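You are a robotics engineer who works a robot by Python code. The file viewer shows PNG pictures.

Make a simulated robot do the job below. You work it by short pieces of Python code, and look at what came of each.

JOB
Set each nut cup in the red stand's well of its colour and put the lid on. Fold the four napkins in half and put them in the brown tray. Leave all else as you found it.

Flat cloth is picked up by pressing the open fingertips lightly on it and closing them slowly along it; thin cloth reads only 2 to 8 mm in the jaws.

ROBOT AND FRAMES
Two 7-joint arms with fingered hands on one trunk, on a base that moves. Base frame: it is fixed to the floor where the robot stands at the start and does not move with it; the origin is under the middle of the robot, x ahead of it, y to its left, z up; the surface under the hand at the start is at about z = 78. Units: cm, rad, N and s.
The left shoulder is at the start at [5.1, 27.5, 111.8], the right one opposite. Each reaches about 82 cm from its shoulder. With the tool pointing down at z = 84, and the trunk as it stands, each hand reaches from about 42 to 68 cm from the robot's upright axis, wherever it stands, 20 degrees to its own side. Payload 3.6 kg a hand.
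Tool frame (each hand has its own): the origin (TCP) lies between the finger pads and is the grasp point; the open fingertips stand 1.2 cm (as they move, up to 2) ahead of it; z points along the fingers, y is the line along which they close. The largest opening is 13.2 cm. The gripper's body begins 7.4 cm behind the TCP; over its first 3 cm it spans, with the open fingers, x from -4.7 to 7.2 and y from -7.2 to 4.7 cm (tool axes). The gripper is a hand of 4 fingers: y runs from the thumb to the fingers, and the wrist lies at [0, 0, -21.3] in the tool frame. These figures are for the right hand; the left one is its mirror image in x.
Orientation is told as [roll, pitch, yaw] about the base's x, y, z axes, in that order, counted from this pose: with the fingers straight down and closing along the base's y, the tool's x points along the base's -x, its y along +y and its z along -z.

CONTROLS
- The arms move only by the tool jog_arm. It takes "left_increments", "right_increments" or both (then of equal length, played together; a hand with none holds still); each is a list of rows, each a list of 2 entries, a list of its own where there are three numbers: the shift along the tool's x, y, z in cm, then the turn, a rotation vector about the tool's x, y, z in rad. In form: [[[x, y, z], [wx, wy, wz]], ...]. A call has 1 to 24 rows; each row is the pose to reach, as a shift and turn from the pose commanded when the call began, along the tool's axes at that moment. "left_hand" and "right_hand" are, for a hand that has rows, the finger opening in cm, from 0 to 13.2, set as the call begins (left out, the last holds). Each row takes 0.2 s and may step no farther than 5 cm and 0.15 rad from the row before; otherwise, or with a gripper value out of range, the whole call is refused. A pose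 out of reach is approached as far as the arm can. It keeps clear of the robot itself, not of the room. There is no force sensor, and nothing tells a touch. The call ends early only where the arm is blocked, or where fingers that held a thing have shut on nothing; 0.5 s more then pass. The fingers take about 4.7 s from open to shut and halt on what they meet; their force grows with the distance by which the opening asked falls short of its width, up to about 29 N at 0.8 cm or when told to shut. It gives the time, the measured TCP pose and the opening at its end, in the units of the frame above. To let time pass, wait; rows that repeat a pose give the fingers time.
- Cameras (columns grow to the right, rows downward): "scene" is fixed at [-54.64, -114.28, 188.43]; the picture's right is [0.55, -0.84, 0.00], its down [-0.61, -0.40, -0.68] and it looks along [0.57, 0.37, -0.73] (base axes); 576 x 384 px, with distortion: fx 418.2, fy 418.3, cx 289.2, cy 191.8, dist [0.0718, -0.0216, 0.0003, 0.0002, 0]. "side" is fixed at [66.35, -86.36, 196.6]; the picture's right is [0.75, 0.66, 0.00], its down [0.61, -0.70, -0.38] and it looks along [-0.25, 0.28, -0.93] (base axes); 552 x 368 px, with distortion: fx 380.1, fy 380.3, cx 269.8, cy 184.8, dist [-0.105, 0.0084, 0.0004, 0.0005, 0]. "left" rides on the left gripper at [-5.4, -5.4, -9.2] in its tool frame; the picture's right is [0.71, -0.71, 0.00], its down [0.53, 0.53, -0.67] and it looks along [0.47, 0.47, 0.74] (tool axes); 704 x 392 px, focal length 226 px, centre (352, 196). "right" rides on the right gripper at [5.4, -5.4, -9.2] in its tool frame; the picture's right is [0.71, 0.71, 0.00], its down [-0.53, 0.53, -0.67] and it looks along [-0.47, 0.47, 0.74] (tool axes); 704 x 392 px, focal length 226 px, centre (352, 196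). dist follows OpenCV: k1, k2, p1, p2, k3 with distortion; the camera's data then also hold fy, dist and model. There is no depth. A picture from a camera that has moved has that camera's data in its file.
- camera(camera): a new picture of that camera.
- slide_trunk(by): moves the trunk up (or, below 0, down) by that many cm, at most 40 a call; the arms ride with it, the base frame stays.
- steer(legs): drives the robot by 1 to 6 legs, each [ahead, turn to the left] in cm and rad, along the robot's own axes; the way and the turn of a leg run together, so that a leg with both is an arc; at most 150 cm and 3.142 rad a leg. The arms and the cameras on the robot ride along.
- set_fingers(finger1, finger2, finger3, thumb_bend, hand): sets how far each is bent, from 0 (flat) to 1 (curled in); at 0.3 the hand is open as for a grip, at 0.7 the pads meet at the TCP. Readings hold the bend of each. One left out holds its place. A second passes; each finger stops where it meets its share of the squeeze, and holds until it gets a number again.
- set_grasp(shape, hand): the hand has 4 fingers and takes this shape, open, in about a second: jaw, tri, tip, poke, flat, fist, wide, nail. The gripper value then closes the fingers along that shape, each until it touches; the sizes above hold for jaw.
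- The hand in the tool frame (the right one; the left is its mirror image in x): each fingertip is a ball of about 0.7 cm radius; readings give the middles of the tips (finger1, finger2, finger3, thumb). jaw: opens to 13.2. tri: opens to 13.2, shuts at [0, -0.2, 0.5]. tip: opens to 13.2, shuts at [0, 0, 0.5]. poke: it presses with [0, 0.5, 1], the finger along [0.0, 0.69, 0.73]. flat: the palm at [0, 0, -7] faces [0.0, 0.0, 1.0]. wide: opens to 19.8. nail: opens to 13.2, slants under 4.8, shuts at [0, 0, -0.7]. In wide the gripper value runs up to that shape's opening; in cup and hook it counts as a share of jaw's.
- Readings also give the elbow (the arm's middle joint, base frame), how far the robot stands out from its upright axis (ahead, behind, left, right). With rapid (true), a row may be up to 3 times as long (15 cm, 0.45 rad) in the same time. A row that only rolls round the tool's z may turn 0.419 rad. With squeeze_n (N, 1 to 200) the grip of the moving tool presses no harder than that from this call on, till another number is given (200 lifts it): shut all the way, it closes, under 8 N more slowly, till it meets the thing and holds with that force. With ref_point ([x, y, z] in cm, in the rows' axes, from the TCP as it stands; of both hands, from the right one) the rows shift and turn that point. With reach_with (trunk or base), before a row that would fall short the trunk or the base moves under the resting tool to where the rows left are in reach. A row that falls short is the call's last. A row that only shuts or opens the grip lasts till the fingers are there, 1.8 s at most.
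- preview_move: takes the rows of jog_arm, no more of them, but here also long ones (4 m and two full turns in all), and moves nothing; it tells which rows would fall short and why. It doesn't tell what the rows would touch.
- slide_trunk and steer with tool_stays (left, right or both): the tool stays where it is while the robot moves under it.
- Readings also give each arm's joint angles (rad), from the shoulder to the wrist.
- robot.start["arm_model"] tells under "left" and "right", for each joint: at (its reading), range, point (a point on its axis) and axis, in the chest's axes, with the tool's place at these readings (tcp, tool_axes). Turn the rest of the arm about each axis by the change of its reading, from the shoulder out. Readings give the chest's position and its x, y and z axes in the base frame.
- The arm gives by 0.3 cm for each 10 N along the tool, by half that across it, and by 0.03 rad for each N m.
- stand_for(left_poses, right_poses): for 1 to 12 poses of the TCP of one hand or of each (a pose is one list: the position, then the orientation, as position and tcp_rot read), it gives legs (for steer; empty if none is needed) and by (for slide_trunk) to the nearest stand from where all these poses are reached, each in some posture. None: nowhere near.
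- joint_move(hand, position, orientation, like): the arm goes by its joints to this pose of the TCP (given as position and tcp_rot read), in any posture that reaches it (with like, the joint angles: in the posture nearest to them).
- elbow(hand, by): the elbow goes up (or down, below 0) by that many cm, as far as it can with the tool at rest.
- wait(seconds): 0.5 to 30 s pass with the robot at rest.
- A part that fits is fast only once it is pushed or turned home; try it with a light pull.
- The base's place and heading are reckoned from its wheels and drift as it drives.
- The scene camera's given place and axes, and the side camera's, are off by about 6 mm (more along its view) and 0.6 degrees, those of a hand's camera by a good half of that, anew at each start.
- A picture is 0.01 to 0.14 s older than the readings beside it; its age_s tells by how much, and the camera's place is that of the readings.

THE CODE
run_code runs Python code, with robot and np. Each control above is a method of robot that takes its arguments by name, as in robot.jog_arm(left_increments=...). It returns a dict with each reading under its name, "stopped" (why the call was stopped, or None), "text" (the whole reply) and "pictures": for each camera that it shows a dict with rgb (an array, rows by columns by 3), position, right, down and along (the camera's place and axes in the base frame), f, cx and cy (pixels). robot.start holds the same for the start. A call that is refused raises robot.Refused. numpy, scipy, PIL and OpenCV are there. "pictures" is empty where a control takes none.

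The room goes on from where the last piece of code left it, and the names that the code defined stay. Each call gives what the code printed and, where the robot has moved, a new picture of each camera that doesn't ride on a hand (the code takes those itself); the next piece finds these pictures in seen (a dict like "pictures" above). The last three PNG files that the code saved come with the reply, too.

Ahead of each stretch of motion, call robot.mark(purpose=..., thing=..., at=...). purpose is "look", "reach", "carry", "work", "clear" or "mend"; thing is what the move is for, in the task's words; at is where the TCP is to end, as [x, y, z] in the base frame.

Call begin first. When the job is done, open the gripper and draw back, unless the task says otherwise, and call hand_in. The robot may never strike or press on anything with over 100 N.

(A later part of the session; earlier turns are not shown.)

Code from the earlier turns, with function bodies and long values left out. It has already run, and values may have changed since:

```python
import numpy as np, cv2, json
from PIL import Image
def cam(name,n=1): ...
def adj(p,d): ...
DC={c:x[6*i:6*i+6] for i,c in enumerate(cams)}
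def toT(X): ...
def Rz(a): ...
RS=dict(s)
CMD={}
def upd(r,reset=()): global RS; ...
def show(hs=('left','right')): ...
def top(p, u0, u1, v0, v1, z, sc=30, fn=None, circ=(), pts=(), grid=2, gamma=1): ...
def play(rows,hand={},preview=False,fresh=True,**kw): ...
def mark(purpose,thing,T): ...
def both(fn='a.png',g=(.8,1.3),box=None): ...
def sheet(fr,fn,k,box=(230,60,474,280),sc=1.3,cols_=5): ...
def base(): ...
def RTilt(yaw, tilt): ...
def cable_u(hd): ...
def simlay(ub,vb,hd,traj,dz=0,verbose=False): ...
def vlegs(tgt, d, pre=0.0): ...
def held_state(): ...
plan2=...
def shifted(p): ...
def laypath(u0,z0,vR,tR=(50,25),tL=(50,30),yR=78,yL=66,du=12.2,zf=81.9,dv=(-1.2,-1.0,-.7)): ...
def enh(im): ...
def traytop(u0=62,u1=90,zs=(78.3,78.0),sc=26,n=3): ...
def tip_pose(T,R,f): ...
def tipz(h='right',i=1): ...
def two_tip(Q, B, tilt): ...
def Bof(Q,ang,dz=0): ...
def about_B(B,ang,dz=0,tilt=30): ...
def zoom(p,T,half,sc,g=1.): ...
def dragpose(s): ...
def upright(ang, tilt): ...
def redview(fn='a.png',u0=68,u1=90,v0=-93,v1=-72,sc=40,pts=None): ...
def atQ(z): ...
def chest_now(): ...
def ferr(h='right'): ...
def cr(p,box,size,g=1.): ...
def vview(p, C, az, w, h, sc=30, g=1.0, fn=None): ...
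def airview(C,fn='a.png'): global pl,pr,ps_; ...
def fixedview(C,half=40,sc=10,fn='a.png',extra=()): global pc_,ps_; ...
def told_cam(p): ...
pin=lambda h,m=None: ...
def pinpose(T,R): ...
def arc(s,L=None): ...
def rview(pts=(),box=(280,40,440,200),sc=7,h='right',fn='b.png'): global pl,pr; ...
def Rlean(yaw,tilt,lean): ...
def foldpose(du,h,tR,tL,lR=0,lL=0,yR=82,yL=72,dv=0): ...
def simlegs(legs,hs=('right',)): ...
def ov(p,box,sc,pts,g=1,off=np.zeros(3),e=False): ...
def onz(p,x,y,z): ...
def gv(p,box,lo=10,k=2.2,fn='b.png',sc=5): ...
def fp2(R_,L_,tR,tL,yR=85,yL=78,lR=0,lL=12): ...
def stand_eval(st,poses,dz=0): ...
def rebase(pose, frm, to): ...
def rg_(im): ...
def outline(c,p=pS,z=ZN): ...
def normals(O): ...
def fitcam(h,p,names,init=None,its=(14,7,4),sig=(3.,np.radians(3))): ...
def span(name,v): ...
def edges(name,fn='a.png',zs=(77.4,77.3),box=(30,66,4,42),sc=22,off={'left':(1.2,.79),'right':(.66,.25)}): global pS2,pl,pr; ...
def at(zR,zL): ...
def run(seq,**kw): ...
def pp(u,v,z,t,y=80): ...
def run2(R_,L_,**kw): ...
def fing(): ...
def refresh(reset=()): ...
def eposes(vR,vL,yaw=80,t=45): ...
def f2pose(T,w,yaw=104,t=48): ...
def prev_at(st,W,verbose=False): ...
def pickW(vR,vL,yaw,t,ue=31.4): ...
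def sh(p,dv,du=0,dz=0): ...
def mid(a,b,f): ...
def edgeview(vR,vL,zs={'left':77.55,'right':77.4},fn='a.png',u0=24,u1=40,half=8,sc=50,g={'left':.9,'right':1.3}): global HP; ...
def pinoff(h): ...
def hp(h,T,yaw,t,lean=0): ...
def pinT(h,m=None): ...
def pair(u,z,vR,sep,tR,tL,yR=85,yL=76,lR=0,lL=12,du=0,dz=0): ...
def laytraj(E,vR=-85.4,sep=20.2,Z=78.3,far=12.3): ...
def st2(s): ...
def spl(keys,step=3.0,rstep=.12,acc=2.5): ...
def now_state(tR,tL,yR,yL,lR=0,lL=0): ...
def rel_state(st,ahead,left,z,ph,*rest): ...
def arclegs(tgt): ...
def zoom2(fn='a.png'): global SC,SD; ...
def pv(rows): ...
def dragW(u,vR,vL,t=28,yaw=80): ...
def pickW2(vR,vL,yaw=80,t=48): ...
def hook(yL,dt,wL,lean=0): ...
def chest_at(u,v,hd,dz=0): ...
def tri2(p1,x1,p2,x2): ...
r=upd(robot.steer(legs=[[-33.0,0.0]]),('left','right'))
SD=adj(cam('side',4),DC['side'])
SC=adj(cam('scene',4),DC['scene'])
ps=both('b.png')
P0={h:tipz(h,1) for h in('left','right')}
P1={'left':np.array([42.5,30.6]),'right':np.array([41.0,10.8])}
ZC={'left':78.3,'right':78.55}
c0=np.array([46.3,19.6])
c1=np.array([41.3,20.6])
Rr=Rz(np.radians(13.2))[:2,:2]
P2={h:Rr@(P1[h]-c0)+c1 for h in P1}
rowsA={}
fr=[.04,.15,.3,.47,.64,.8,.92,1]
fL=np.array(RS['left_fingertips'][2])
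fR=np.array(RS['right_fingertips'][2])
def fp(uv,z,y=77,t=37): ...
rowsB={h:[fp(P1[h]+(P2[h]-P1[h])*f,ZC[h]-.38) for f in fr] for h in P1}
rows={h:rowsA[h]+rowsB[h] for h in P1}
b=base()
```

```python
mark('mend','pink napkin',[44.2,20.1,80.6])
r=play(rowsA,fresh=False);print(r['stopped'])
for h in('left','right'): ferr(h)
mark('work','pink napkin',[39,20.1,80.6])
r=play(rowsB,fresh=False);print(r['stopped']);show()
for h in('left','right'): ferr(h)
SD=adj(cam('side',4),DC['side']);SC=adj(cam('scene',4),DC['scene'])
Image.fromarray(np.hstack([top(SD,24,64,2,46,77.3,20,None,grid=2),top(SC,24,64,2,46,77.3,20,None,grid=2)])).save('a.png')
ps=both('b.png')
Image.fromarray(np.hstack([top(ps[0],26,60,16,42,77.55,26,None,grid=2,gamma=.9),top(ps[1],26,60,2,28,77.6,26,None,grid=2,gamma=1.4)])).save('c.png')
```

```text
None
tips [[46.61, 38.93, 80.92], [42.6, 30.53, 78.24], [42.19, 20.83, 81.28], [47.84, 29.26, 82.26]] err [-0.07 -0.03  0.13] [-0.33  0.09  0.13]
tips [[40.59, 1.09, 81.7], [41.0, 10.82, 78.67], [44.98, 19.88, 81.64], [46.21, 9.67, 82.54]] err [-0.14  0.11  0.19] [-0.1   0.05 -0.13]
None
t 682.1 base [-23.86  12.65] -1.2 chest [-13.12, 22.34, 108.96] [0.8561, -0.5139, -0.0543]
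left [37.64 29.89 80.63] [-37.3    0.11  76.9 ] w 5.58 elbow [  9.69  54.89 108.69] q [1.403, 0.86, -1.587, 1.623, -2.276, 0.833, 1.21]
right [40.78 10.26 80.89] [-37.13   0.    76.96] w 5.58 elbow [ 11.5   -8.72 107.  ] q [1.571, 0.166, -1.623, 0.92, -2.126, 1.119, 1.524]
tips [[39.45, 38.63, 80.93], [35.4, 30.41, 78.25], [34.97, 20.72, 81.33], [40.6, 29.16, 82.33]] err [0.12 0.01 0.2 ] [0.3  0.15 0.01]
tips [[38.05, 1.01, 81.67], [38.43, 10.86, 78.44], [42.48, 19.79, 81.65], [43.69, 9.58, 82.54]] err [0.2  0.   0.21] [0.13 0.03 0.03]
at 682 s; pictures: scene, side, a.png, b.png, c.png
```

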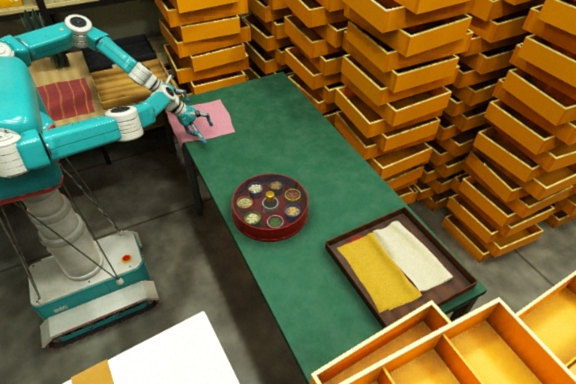

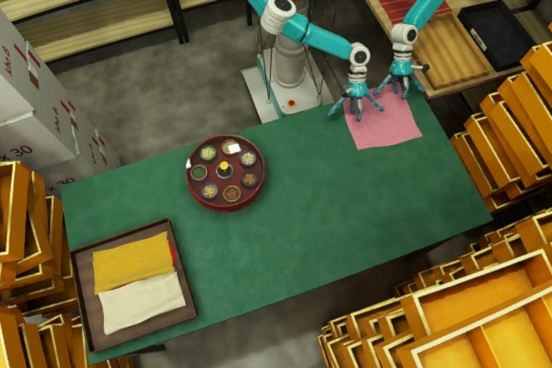

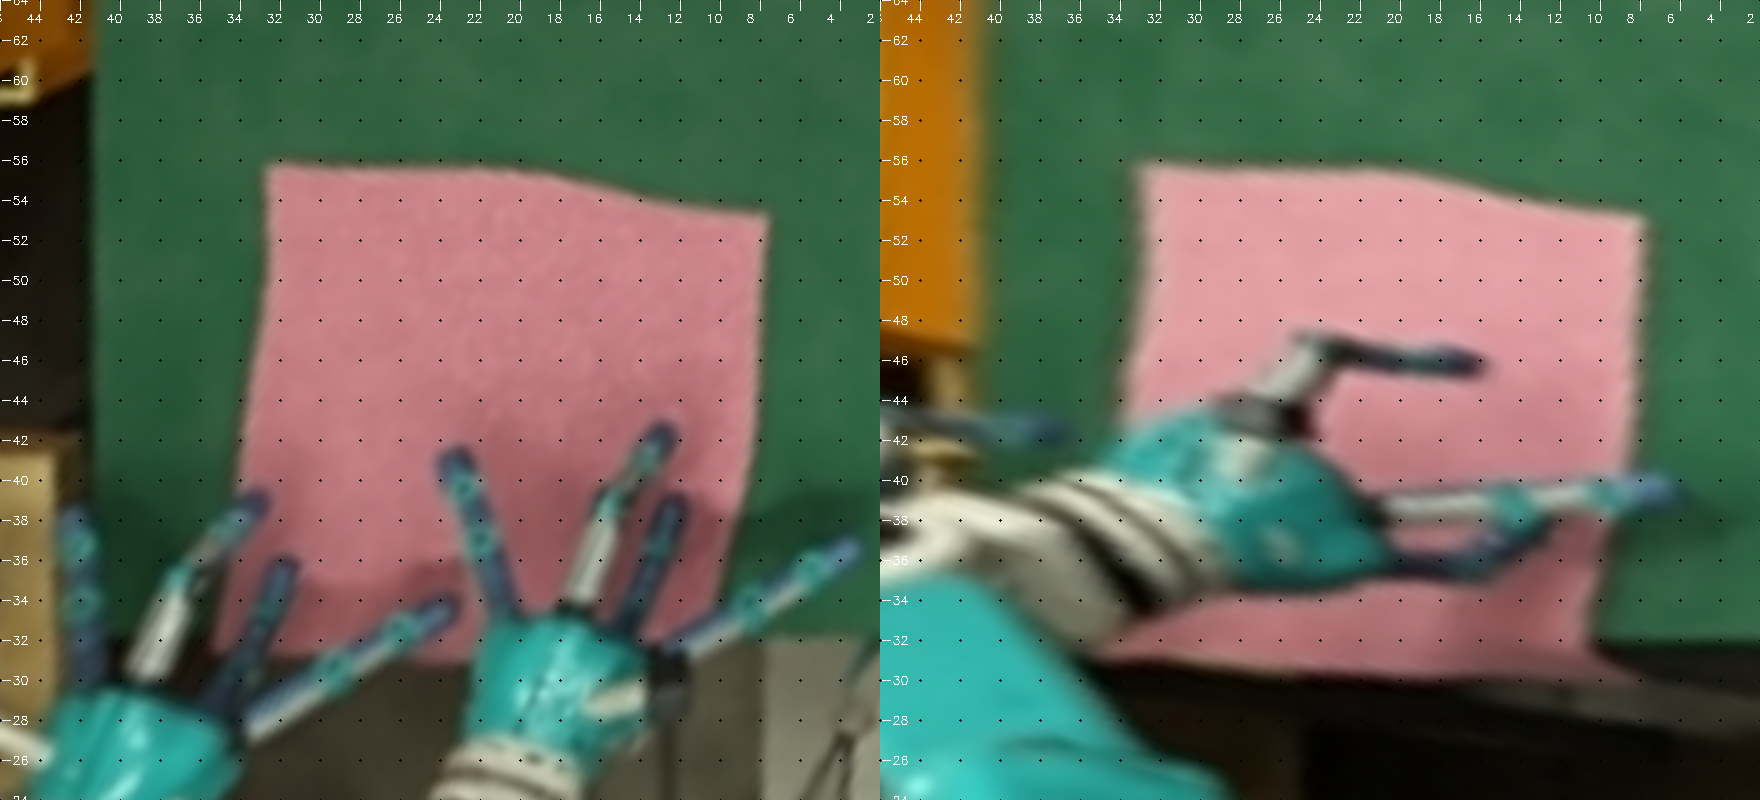

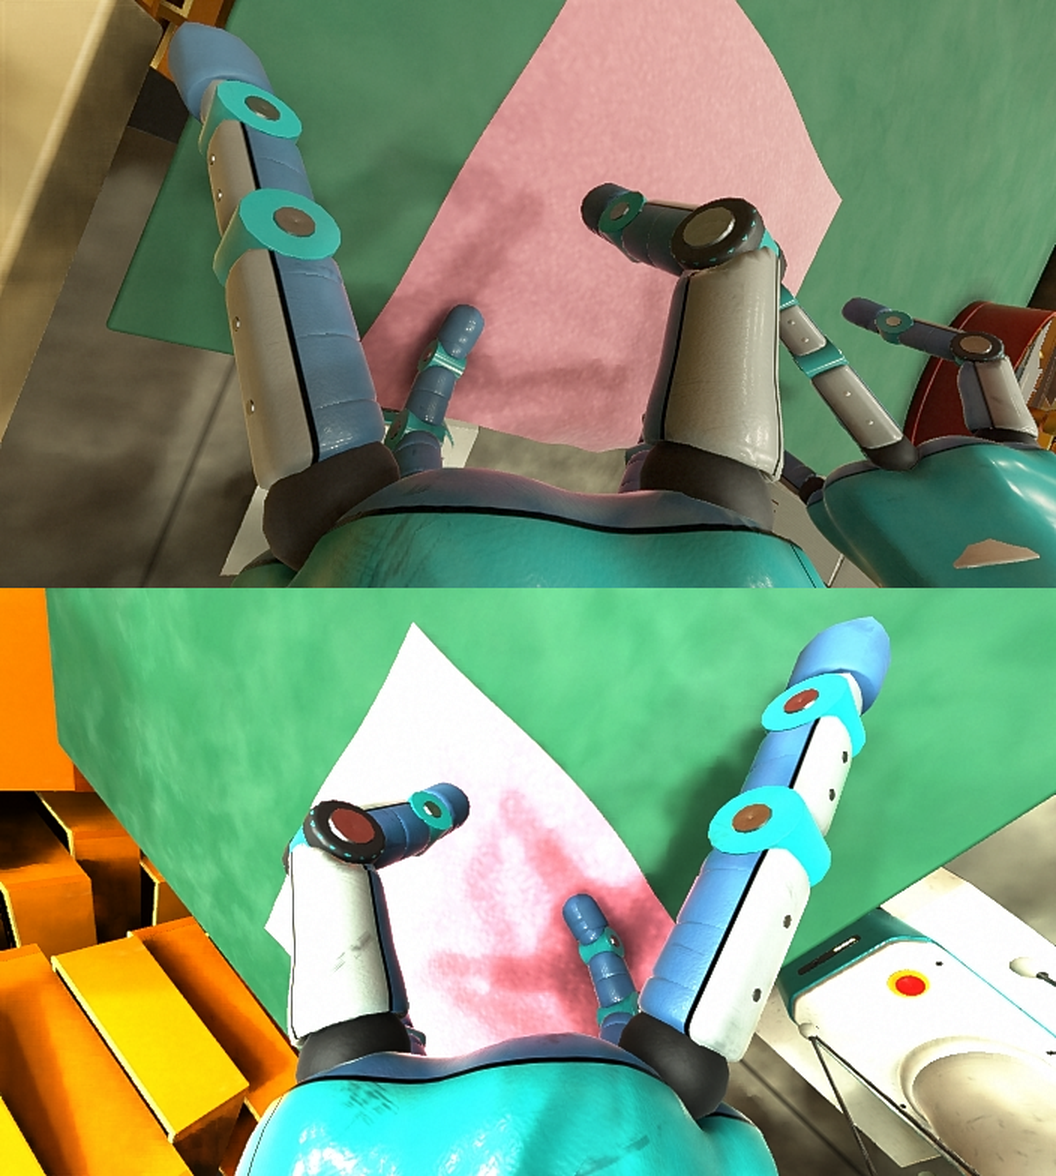

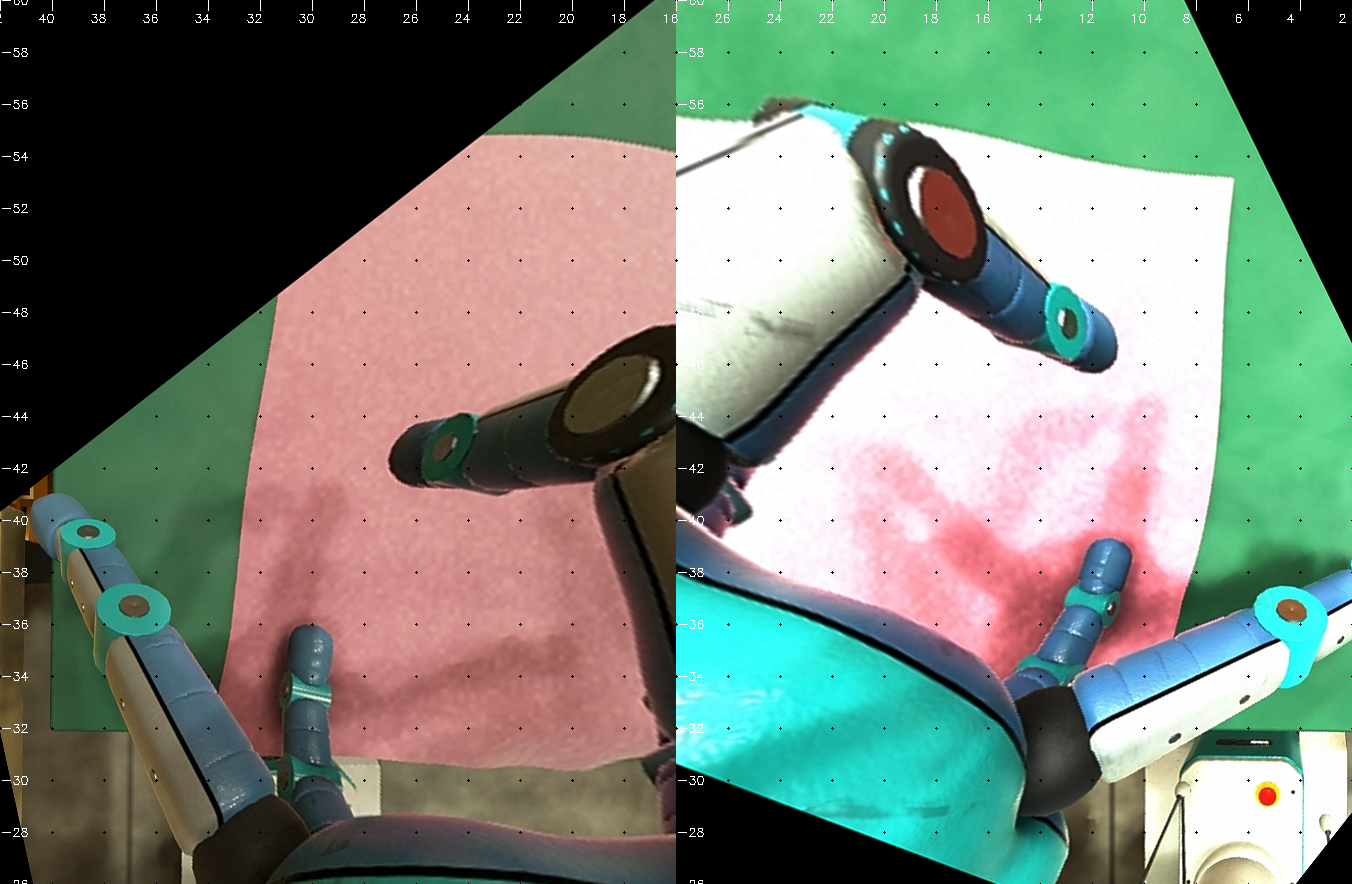

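```python
P3={'left':np.array([33.55,30.3]),'right':np.array([39.8,11.0])}
rows={h:[fp(P2[h]+(P3[h]-P2[h])*f,ZC[h]-.38) for f in (.2,.5,.8,1)] for h in P3};print(pv(rows))
mark('work','pink napkin',[39.1,20.1,80.6])
r=play(rows,fresh=False);print(r['stopped'])
for h in('left','right'): ferr(h)
SD=adj(cam('side',4),DC['side']);SC=adj(cam('scene',4),DC['scene'])
Image.fromarray(np.hstack([top(SD,24,64,2,46,77.3,20,None,grid=2),top(SC,24,64,2,46,77.3,20,None,grid=2)])).save('a.png')
ps=both('b.png')
Image.fromarray(np.hstack([top(ps[0],26,60,16,42,77.55,26,None,grid=2,gamma=.9),top(ps[1],26,60,2,28,77.6,26,None,grid=2,gamma=1.4)])).save('c.png')
```

```text
every row is in reach
None
tips [[37.93, 38.48, 81.12], [33.67, 30.36, 78.32], [33.45, 20.57, 81.49], [39.08, 29.0, 82.52]] err [0.14 0.01 0.38] [0.53 0.06 0.08]
tips [[39.28, 1.18, 82.09], [39.14, 11.11, 78.51], [43.63, 19.98, 81.94], [44.89, 9.78, 82.84]] err [-0.28  0.01  0.56] [-0.73  0.21 -0.39]
at 684 s; pictures: scene, side, a.png, b.png, c.png
```

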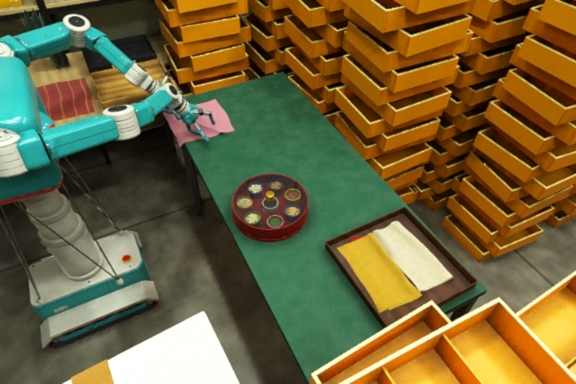

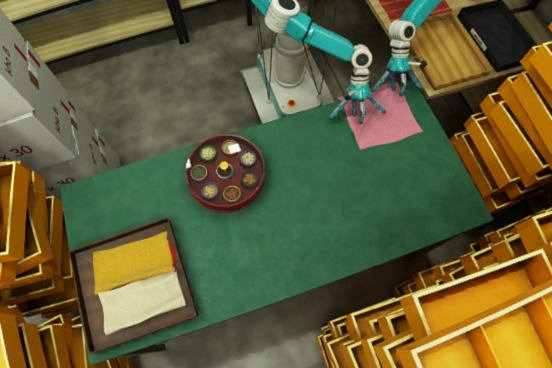

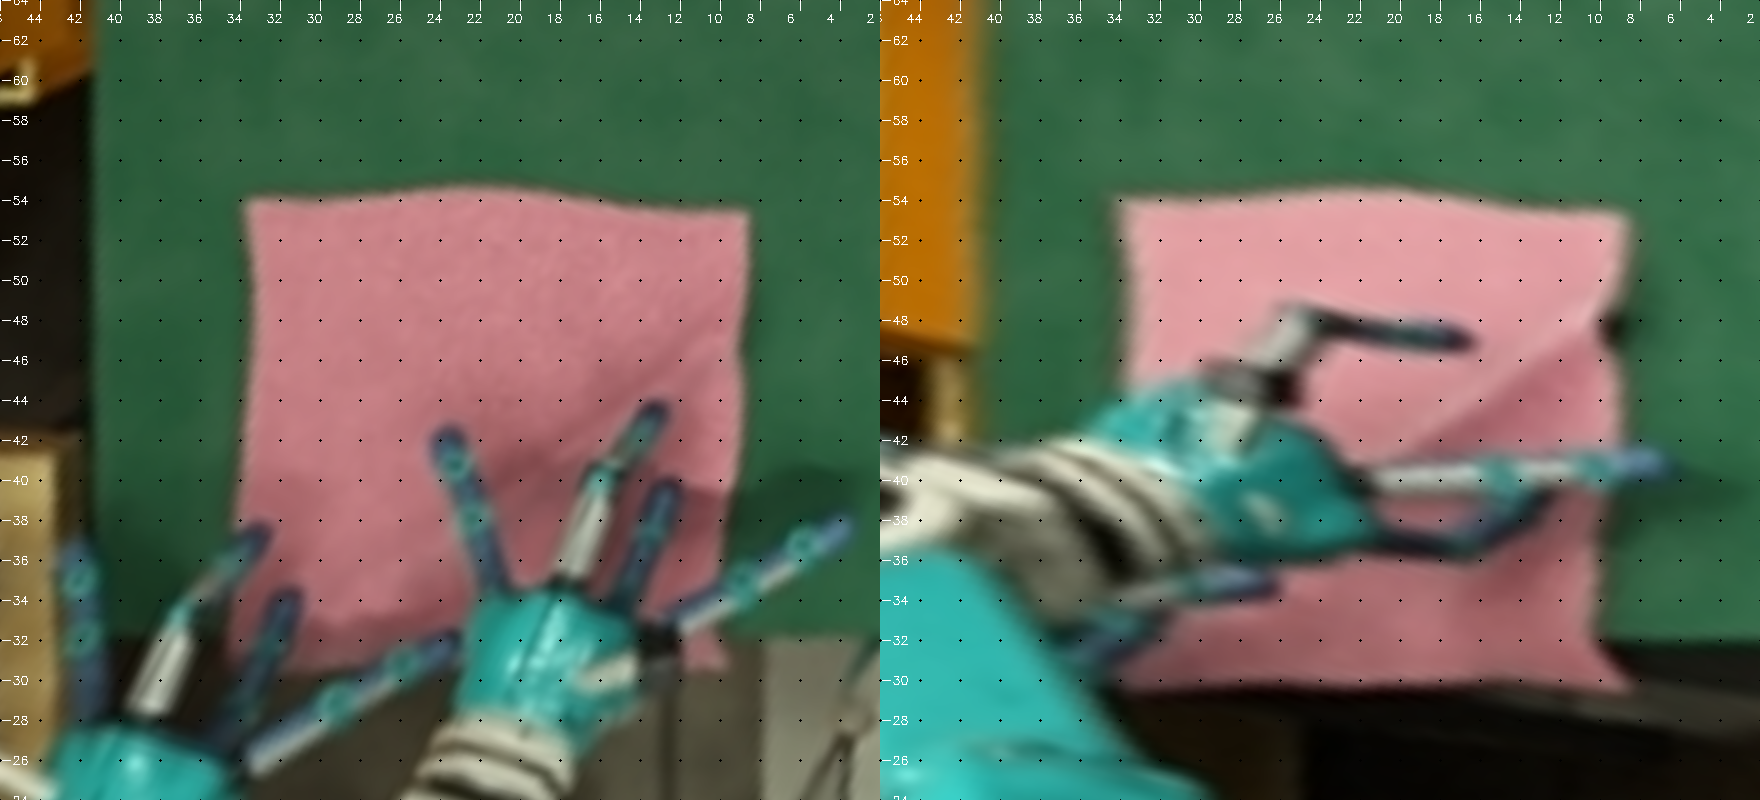

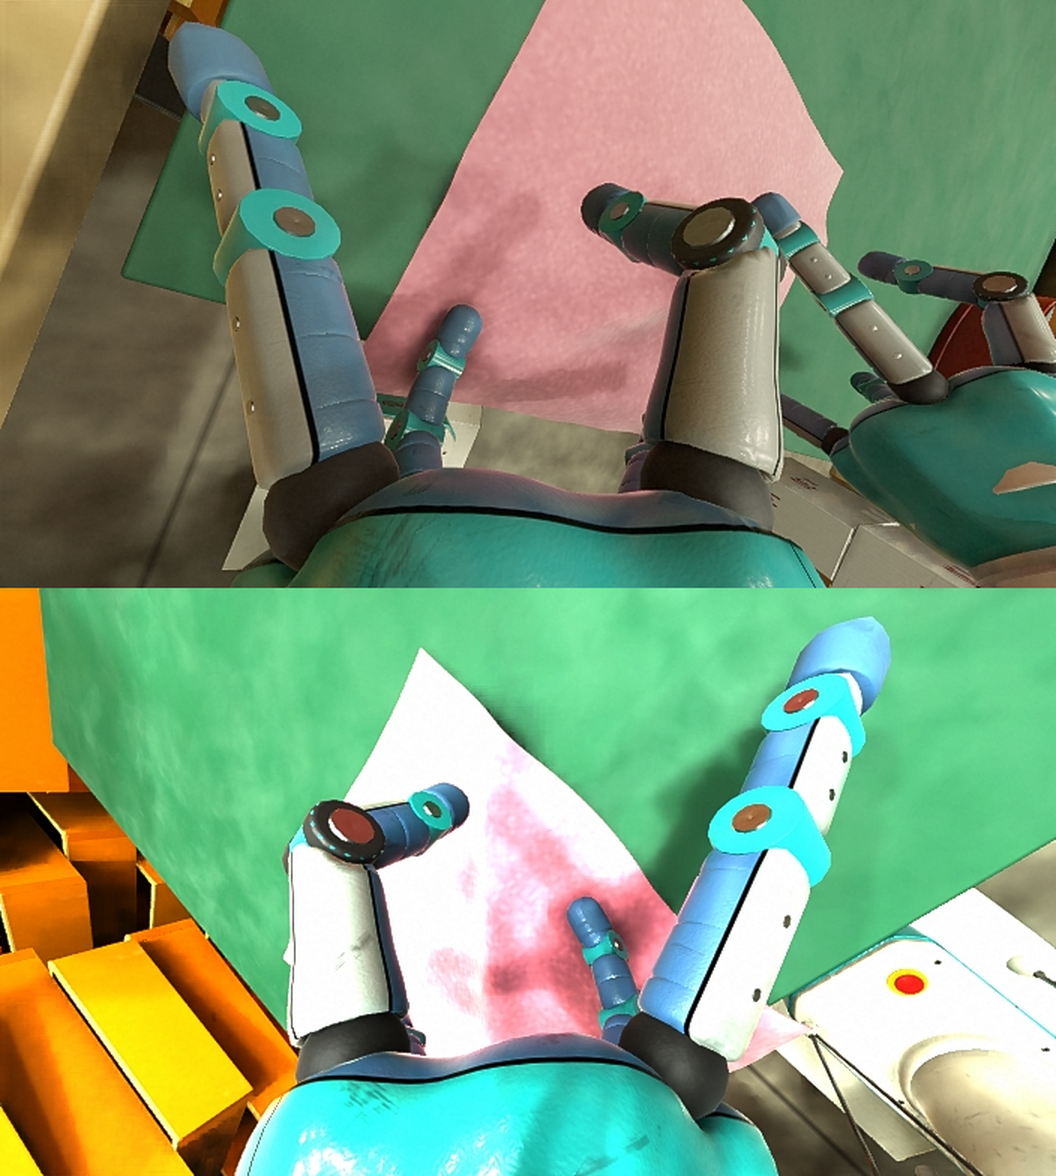

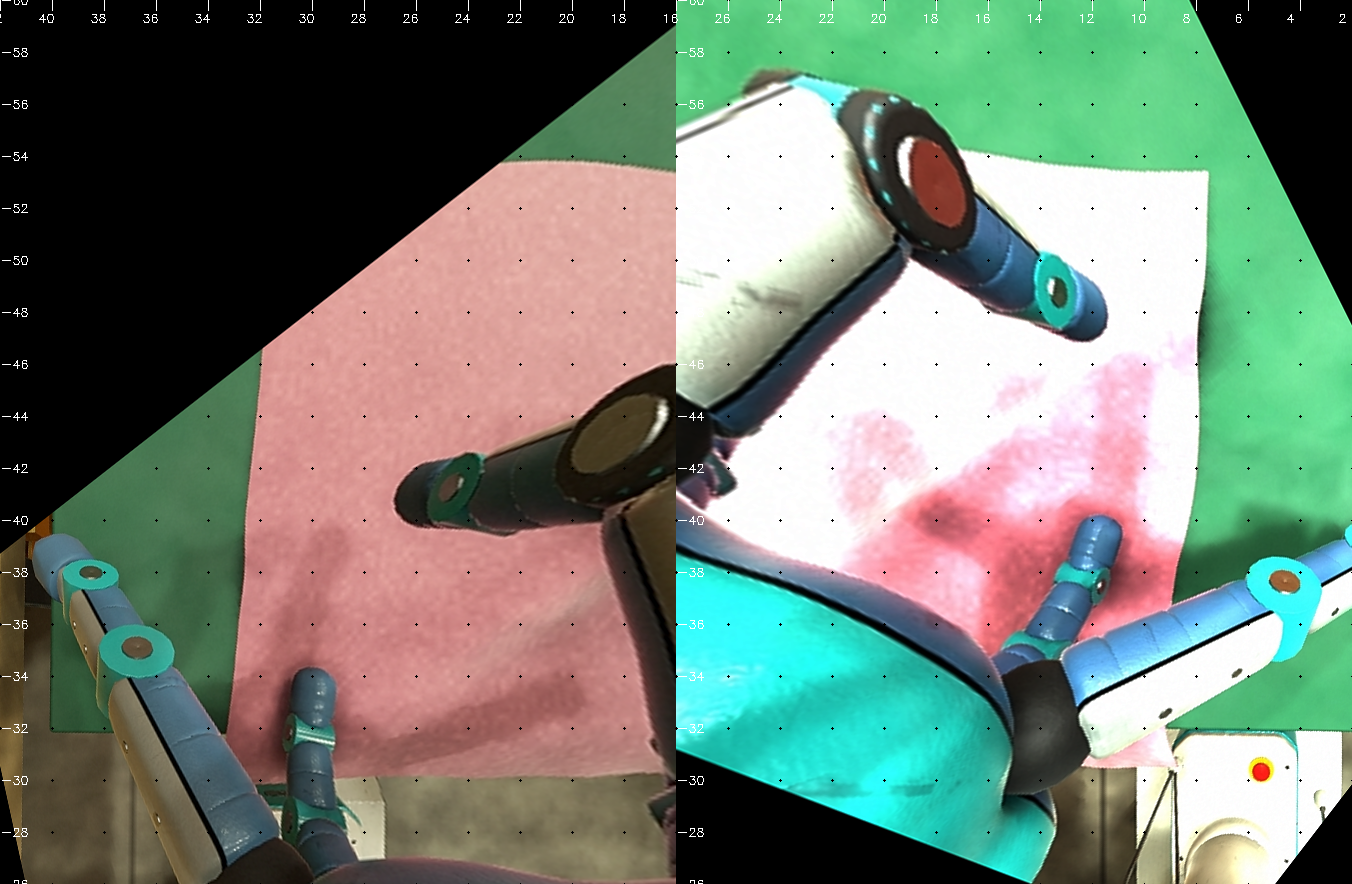

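```python
VV={'left':30.8,'right':11.4}
W={}
for h in VV:
    a=P3[h];v=VV[h]
    W[h]=[fp(a,79.6),f2pose([a[0]-1.5,a[1],80.3],5.6,77.5,38.5),f2pose([28,v,79.6],5.6,79.5,45),f2pose([26.8,v,77.5],5.6,80,47.5),f2pose([26.8,v,75],5.6,80,48)]
rows=plan2(W,step=2.0,rad=1.5,fresh=False,acc=3);print(len(rows['left']),pv(rows))
f2l=np.array([0,3.5,.5])
for a,b_ in zip(rows['left'],rows['right']): print(toT(a[0]+a[1]@f2l).round(1),toT(b_[0]+b_[1]@f2l).round(1),round(float(np.linalg.norm((a[0]+a[1]@fL)-(b_[0]+b_[1]@fR))),1))
b=base();print(simlay(b[0],b[1],b[2],{h:[W[h][2],W[h][-1]] for h in rows},verbose=True))
```

```text
12 left hand would fall short: row 12 (row 12: joint 5 at its end (1 is at the shoulder); short by 0.4 cm and 0.0 rad; another posture of the arm reaches
[33.5 30.3 78.5] [39.8 11.  78.7] 10.6
[33.2 30.3 79.6] [39.4 11.  79.7] 10.6
[31.8 30.4 80.2] [37.8 11.  80.2] 10.3
[31.1 30.4 80.1] [36.  11.1 80.1] 9.0
[30.4 30.5 80. ] [34.2 11.2 80. ] 7.7
[29.7 30.6 79.9] [32.4 11.2 79.9] 6.5
[29.  30.7 79.8] [30.6 11.3 79.8] 5.3
[28.4 30.7 79.5] [28.8 11.4 79.6] 4.0
[27.4 30.8 78.6] [27.4 11.4 78.6] 3.5
[26.9 30.8 76.8] [26.9 11.4 76.8] 3.4
[26.8 30.8 75.6] [26.8 11.4 75.6] 3.4
[26.8 30.8 75. ] [26.8 11.4 75. ] 3.4
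right [30.09 11.01 82.43] 0.0 [ 1.63  0.29 -1.72  1.55 -2.35  1.37  2.  ] [ 11.93 -12.2  109.83]
right [28.74 11.06 77.94] 0.0 [ 1.56  0.23 -1.8   1.53 -2.48  1.38  2.11] [ 11.55 -11.16 106.73]
left [30.09 30.41 82.43] 0.0 [ 1.3   1.   -1.55  2.03 -2.65  1.05  1.55] [  6.81  58.81 107.89]
left [28.74 30.46 77.94] 0.24 [ 1.08  0.94 -1.44  2.01 -2.84  1.09  1.53] [  5.18  59.26 101.98]
{'right': (np.float64(0.0), array([1.55, 1.53]), np.float64(-12.2)), 'left': (np.float64(0.24), array([2.03, 2.01]), np.float64(58.8))}
at 684 s; pictures: scene, side
```

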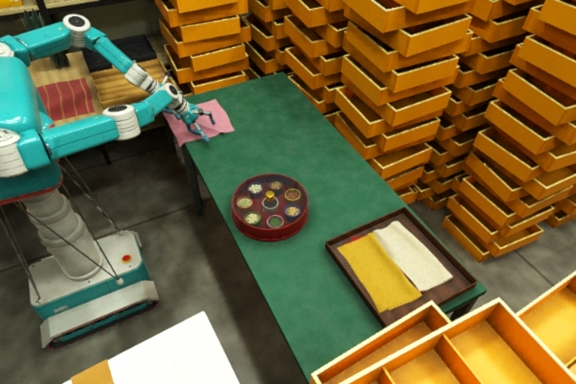

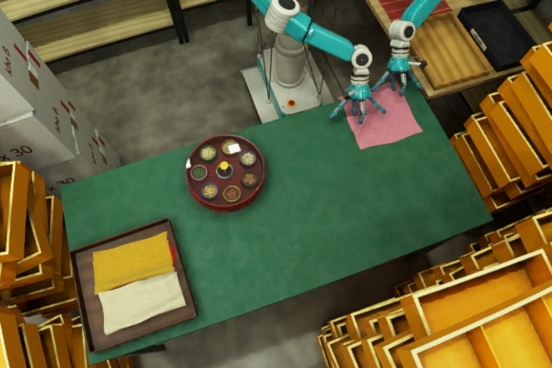

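```python
for h in VV:
    a=P3[h];v=VV[h];t=46 if h=='left' else 47.5
    W[h]=[fp(a,79.6),f2pose([a[0]-1.5,a[1],80.3],5.6,77.5,38.5),f2pose([28.5,v,79.6],5.6,79.5,t-3),f2pose([27.6,v,77.5],5.6,80,t-.5),f2pose([27.6,v,75.2],5.6,80,t)]
rows=plan2(W,step=2.0,rad=1.5,fresh=False,acc=3);t_=pv(rows);print(t_)
if 'every row' in t_:
    mark('reach','pink napkin',[29.6,20.8,78])
    r=play(rows,fresh=False);print(r['stopped']);show()
    for h in('left','right'): ferr(h)
    ps=both('b.png');edgeview(11,31,fn='c.png')
```

```text
every row is in reach
None
t 686.9 base [-23.86  12.65] -1.2 chest [-13.1, 22.33, 108.97] [0.8561, -0.5139, -0.0544]
left [29.73 30.44 78.  ] [-45.89   0.    80.28] w 5.64 elbow [  7.08  58.36 104.91] q [1.225, 0.937, -1.585, 1.984, -2.794, 1.054, 1.632]
right [29.58 11.06 78.1 ] [-47.38   0.11  79.76] w 5.58 elbow [ 11.89 -11.39 106.61] q [1.55, 0.244, -1.77, 1.525, -2.473, 1.381, 2.072]
tips [[30.98, 39.28, 78.28], [27.63, 30.84, 75.17], [27.51, 21.14, 78.6], [32.45, 29.93, 80.14]] err [ 0.09  0.   -0.07] [-0.11 -0.2  -0.19]
tips [[27.19, 1.71, 78.78], [27.79, 11.45, 75.18], [30.69, 20.67, 78.74], [32.19, 10.58, 80.26]] err [ 0.02  0.   -0.02] [-0.12  0.25  0.08]
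left cam [28.09 35.95 88.17]
right cam [25.56  6.03 88.51]
at 687 s; pictures: scene, side, b.png, c.png
```

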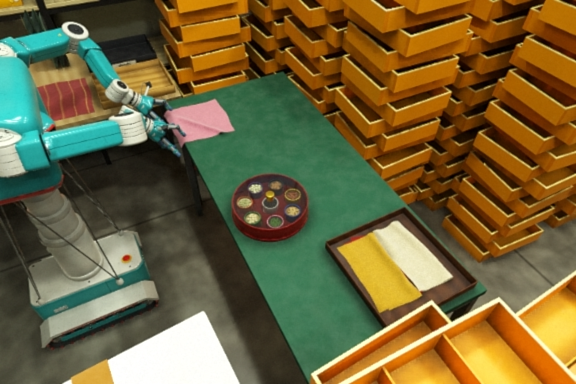

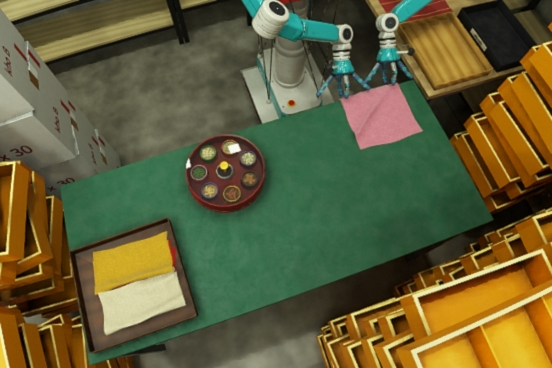

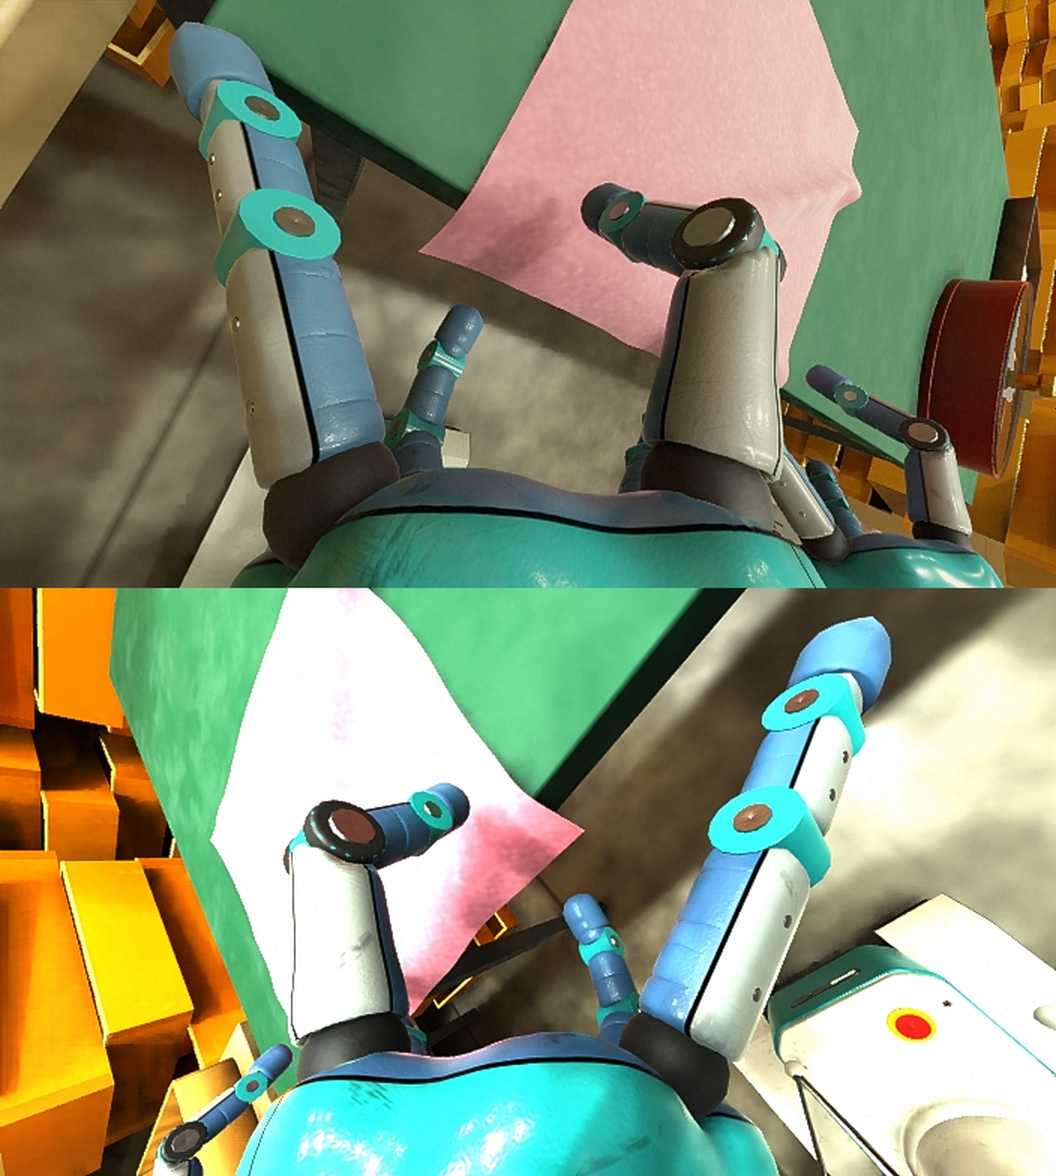

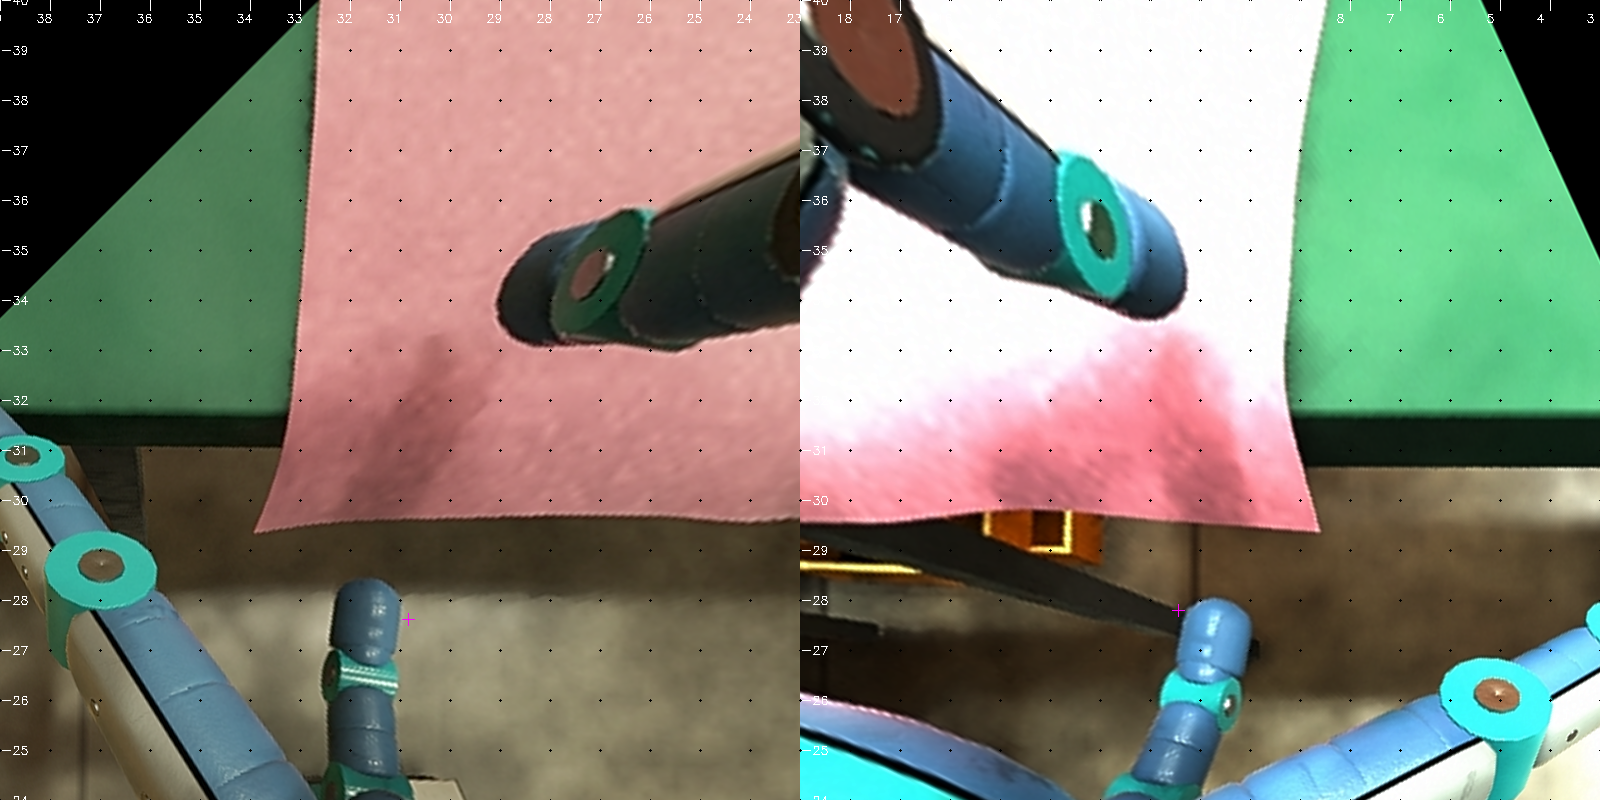

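```python
EU=31.75;VV={'left':30.7,'right':11.6};T0={'left':46,'right':47.5}
rows1={h:[f2pose([27.6+3.0*f,VV[h],75.2+.3*f],5.6,80,T0[h]+(48-T0[h])*f) for f in(.2,.5,.8,1)] for h in VV}
ws=[5.35,4.85,4.3,3.75,3.2,2.75,2.6,2.6];zs=[75.7,76.1,76.5,76.9,77.3,77.6,77.85,77.95];us=[30.6]*6+[30.65,30.7]
rows2={h:[f2pose([u,VV[h],z],w,80,48) for u,z,w in zip(us,zs,ws)] for h in VV}
t_=pv({h:rows1[h]+rows2[h] for h in VV});print(t_)
if 'every row' in t_:
    mark('reach','pink napkin',[31.7,21,79.8])
    r=play(rows1,fresh=False);print(r['stopped'])
    for h in('left','right'): ferr(h)
    r=play(rows2,hand={'left':2.6,'right':2.6},fresh=False);print(r['stopped']);show()
    for h in('left','right'): ferr(h)
    ps=both('b.png');both('c.png',box=(240,110,460,280))
```

```text
every row is in reach
None
tips [[33.85, 39.2, 78.62], [30.61, 30.74, 75.49], [30.37, 21.07, 79.01], [35.26, 29.87, 80.62]] err [ 0.07  0.01 -0.05] [-0.21 -0.05 -0.36]
tips [[30.18, 1.96, 79.1], [30.8, 11.71, 75.52], [33.64, 20.94, 79.13], [35.14, 10.85, 80.64]] err [0.02 0.06 0.02] [0.01 0.01 0.17]
None
t 690.2 base [-23.86  12.65] -1.2 chest [-13.12, 22.33, 109.04] [0.8561, -0.5139, -0.054]
left [31.72 30.53 79.75] [-47.78   0.23  80.34] w 2.58 elbow [  7.29  58.24 105.8 ] q [1.253, 0.944, -1.569, 1.95, -2.78, 1.023, 1.614]
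right [31.66 11.46 79.77] [-48.01  -0.23  79.88] w 2.62 elbow [ 11.91 -11.24 107.41] q [1.569, 0.244, -1.742, 1.468, -2.454, 1.351, 2.014]
tips [[32.55, 40.18, 80.32], [30.76, 30.69, 78.07], [29.43, 21.25, 80.38], [33.39, 30.29, 80.92]] err [ 0.07 -0.   -0.02] [-0.21 -0.1  -0.4 ]
tips [[29.28, 2.1, 80.39], [30.79, 11.63, 78.16], [32.74, 21.08, 80.46], [33.38, 11.24, 80.87]] err [ 0.01  0.03 -0.  ] [ 0.01 -0.06  0.25]
at 690 s; pictures: scene, side, b.png, c.png
```

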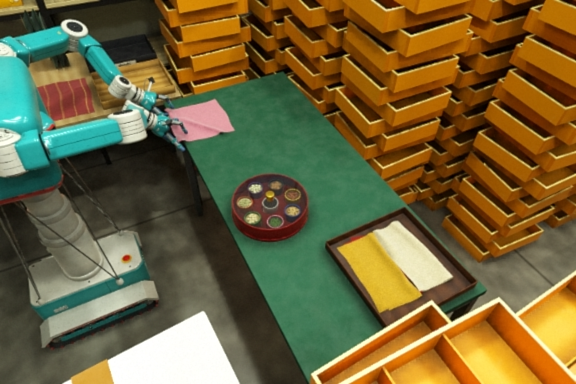

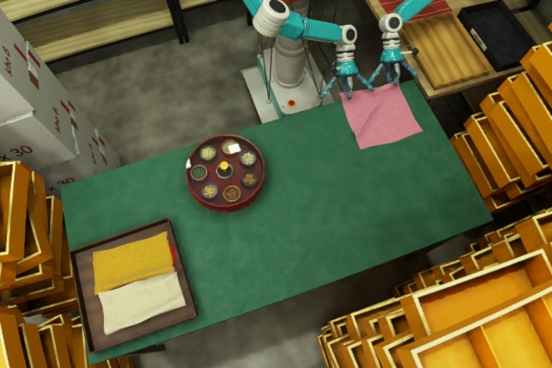

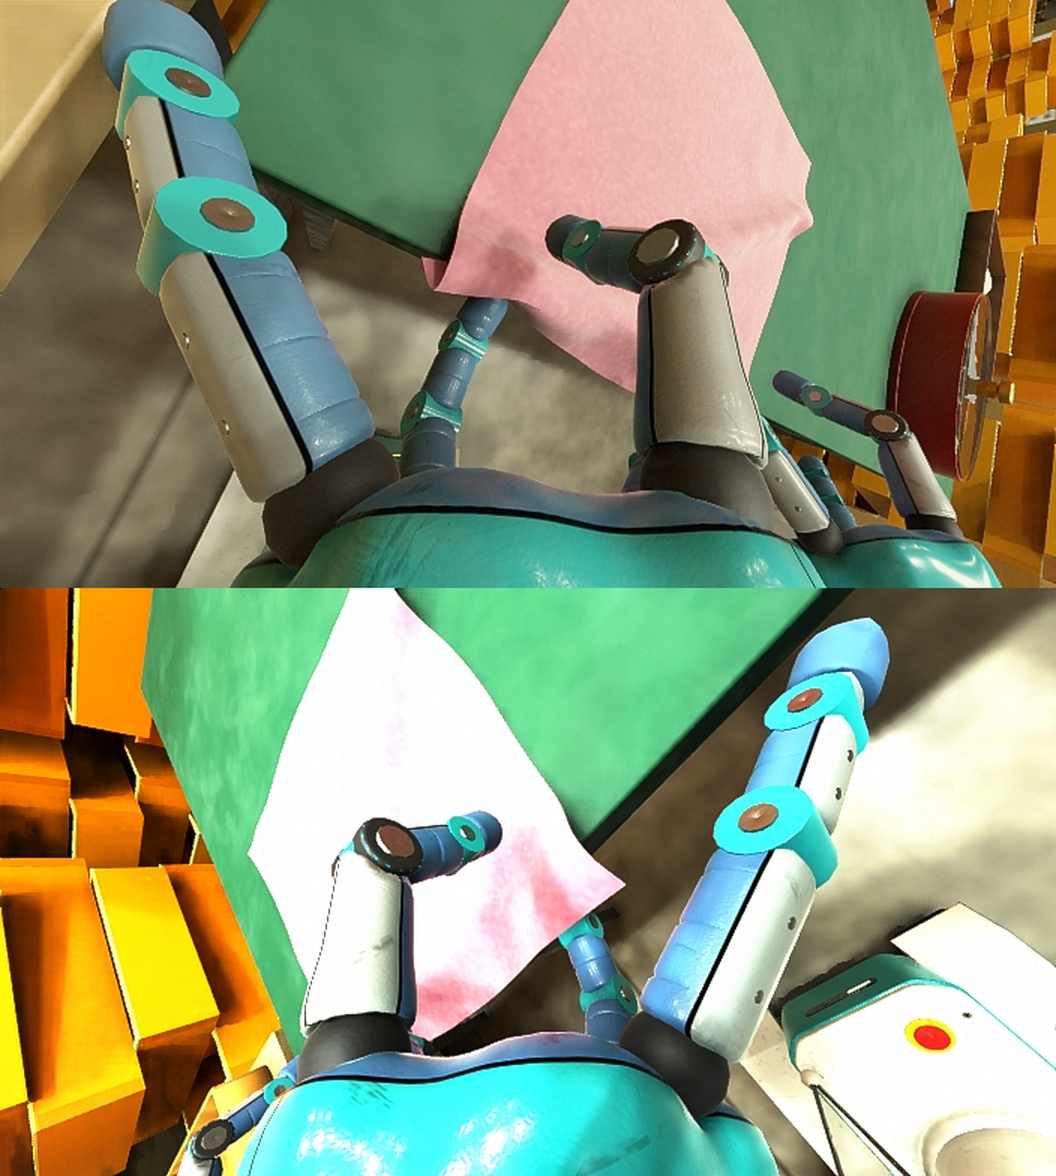

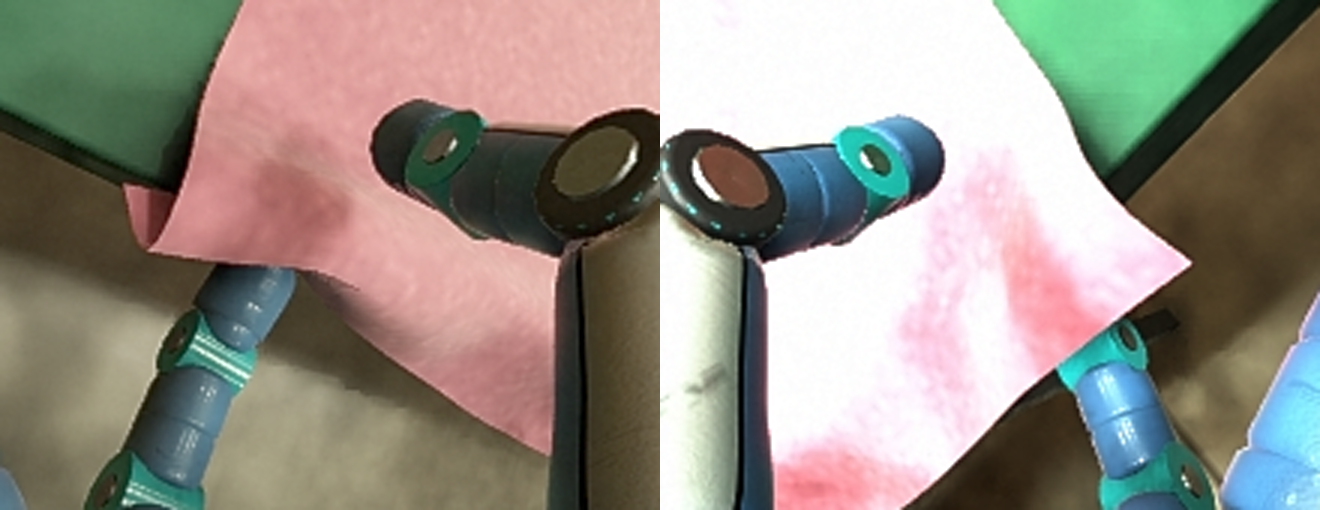

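```python
tgt=f2pose([28.0,VV['left'],74.5],7.0,80,46.5);c=CMD['left']
rows={'left':[mid(c,tgt,f) for f in(.05,.15,.3,.45,.6,.75,.88,.96,1)],'right':[CMD['right']]*9}
t_=pv(rows);print(t_)
if 'every row' in t_:
    mark('mend','pink napkin',toT(tgt[0]))
    r=play(rows,hand={'left':7.0,'right':0},fresh=False,squeeze_n=15);print(r['stopped']);show()
    for h in('left','right'): ferr(h)
    ps=both('b.png');edgeview(11,31,fn='c.png')
```

```text
every row is in reach
None
t 692.5 base [-23.86  12.65] -1.2 chest [-13.12, 22.32, 109.04] [0.8561, -0.514, -0.0541]
left [30.54 30.24 77.86] [-46.7   -0.11  80.28] w 6.97 elbow [  7.15  58.04 104.51] q [1.216, 0.922, -1.576, 1.953, -2.81, 1.042, 1.625]
right [31.65 11.45 79.74] [-48.01  -0.11  79.88] w 0.0 elbow [ 11.9  -11.25 107.3 ] q [1.569, 0.244, -1.742, 1.468, -2.454, 1.351, 2.014]
tips [[31.39, 39.88, 78.5], [28.07, 30.7, 74.48], [28.24, 20.81, 78.51], [33.67, 29.66, 80.52]] err [ 0.05 -0.02 -0.03] [ 0.2  -0.28 -0.11]
tips [[29.91, 2.91, 79.92], [31.98, 11.49, 78.77], [32.95, 20.17, 79.93], [32.38, 11.36, 79.55]] err [-0.    0.02 -0.03] [0.01 0.01 0.17]
left cam [28.75 35.76 88.01]
right cam [27.53  6.41 90.09]
at 692 s; pictures: scene, side, b.png, c.png
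```

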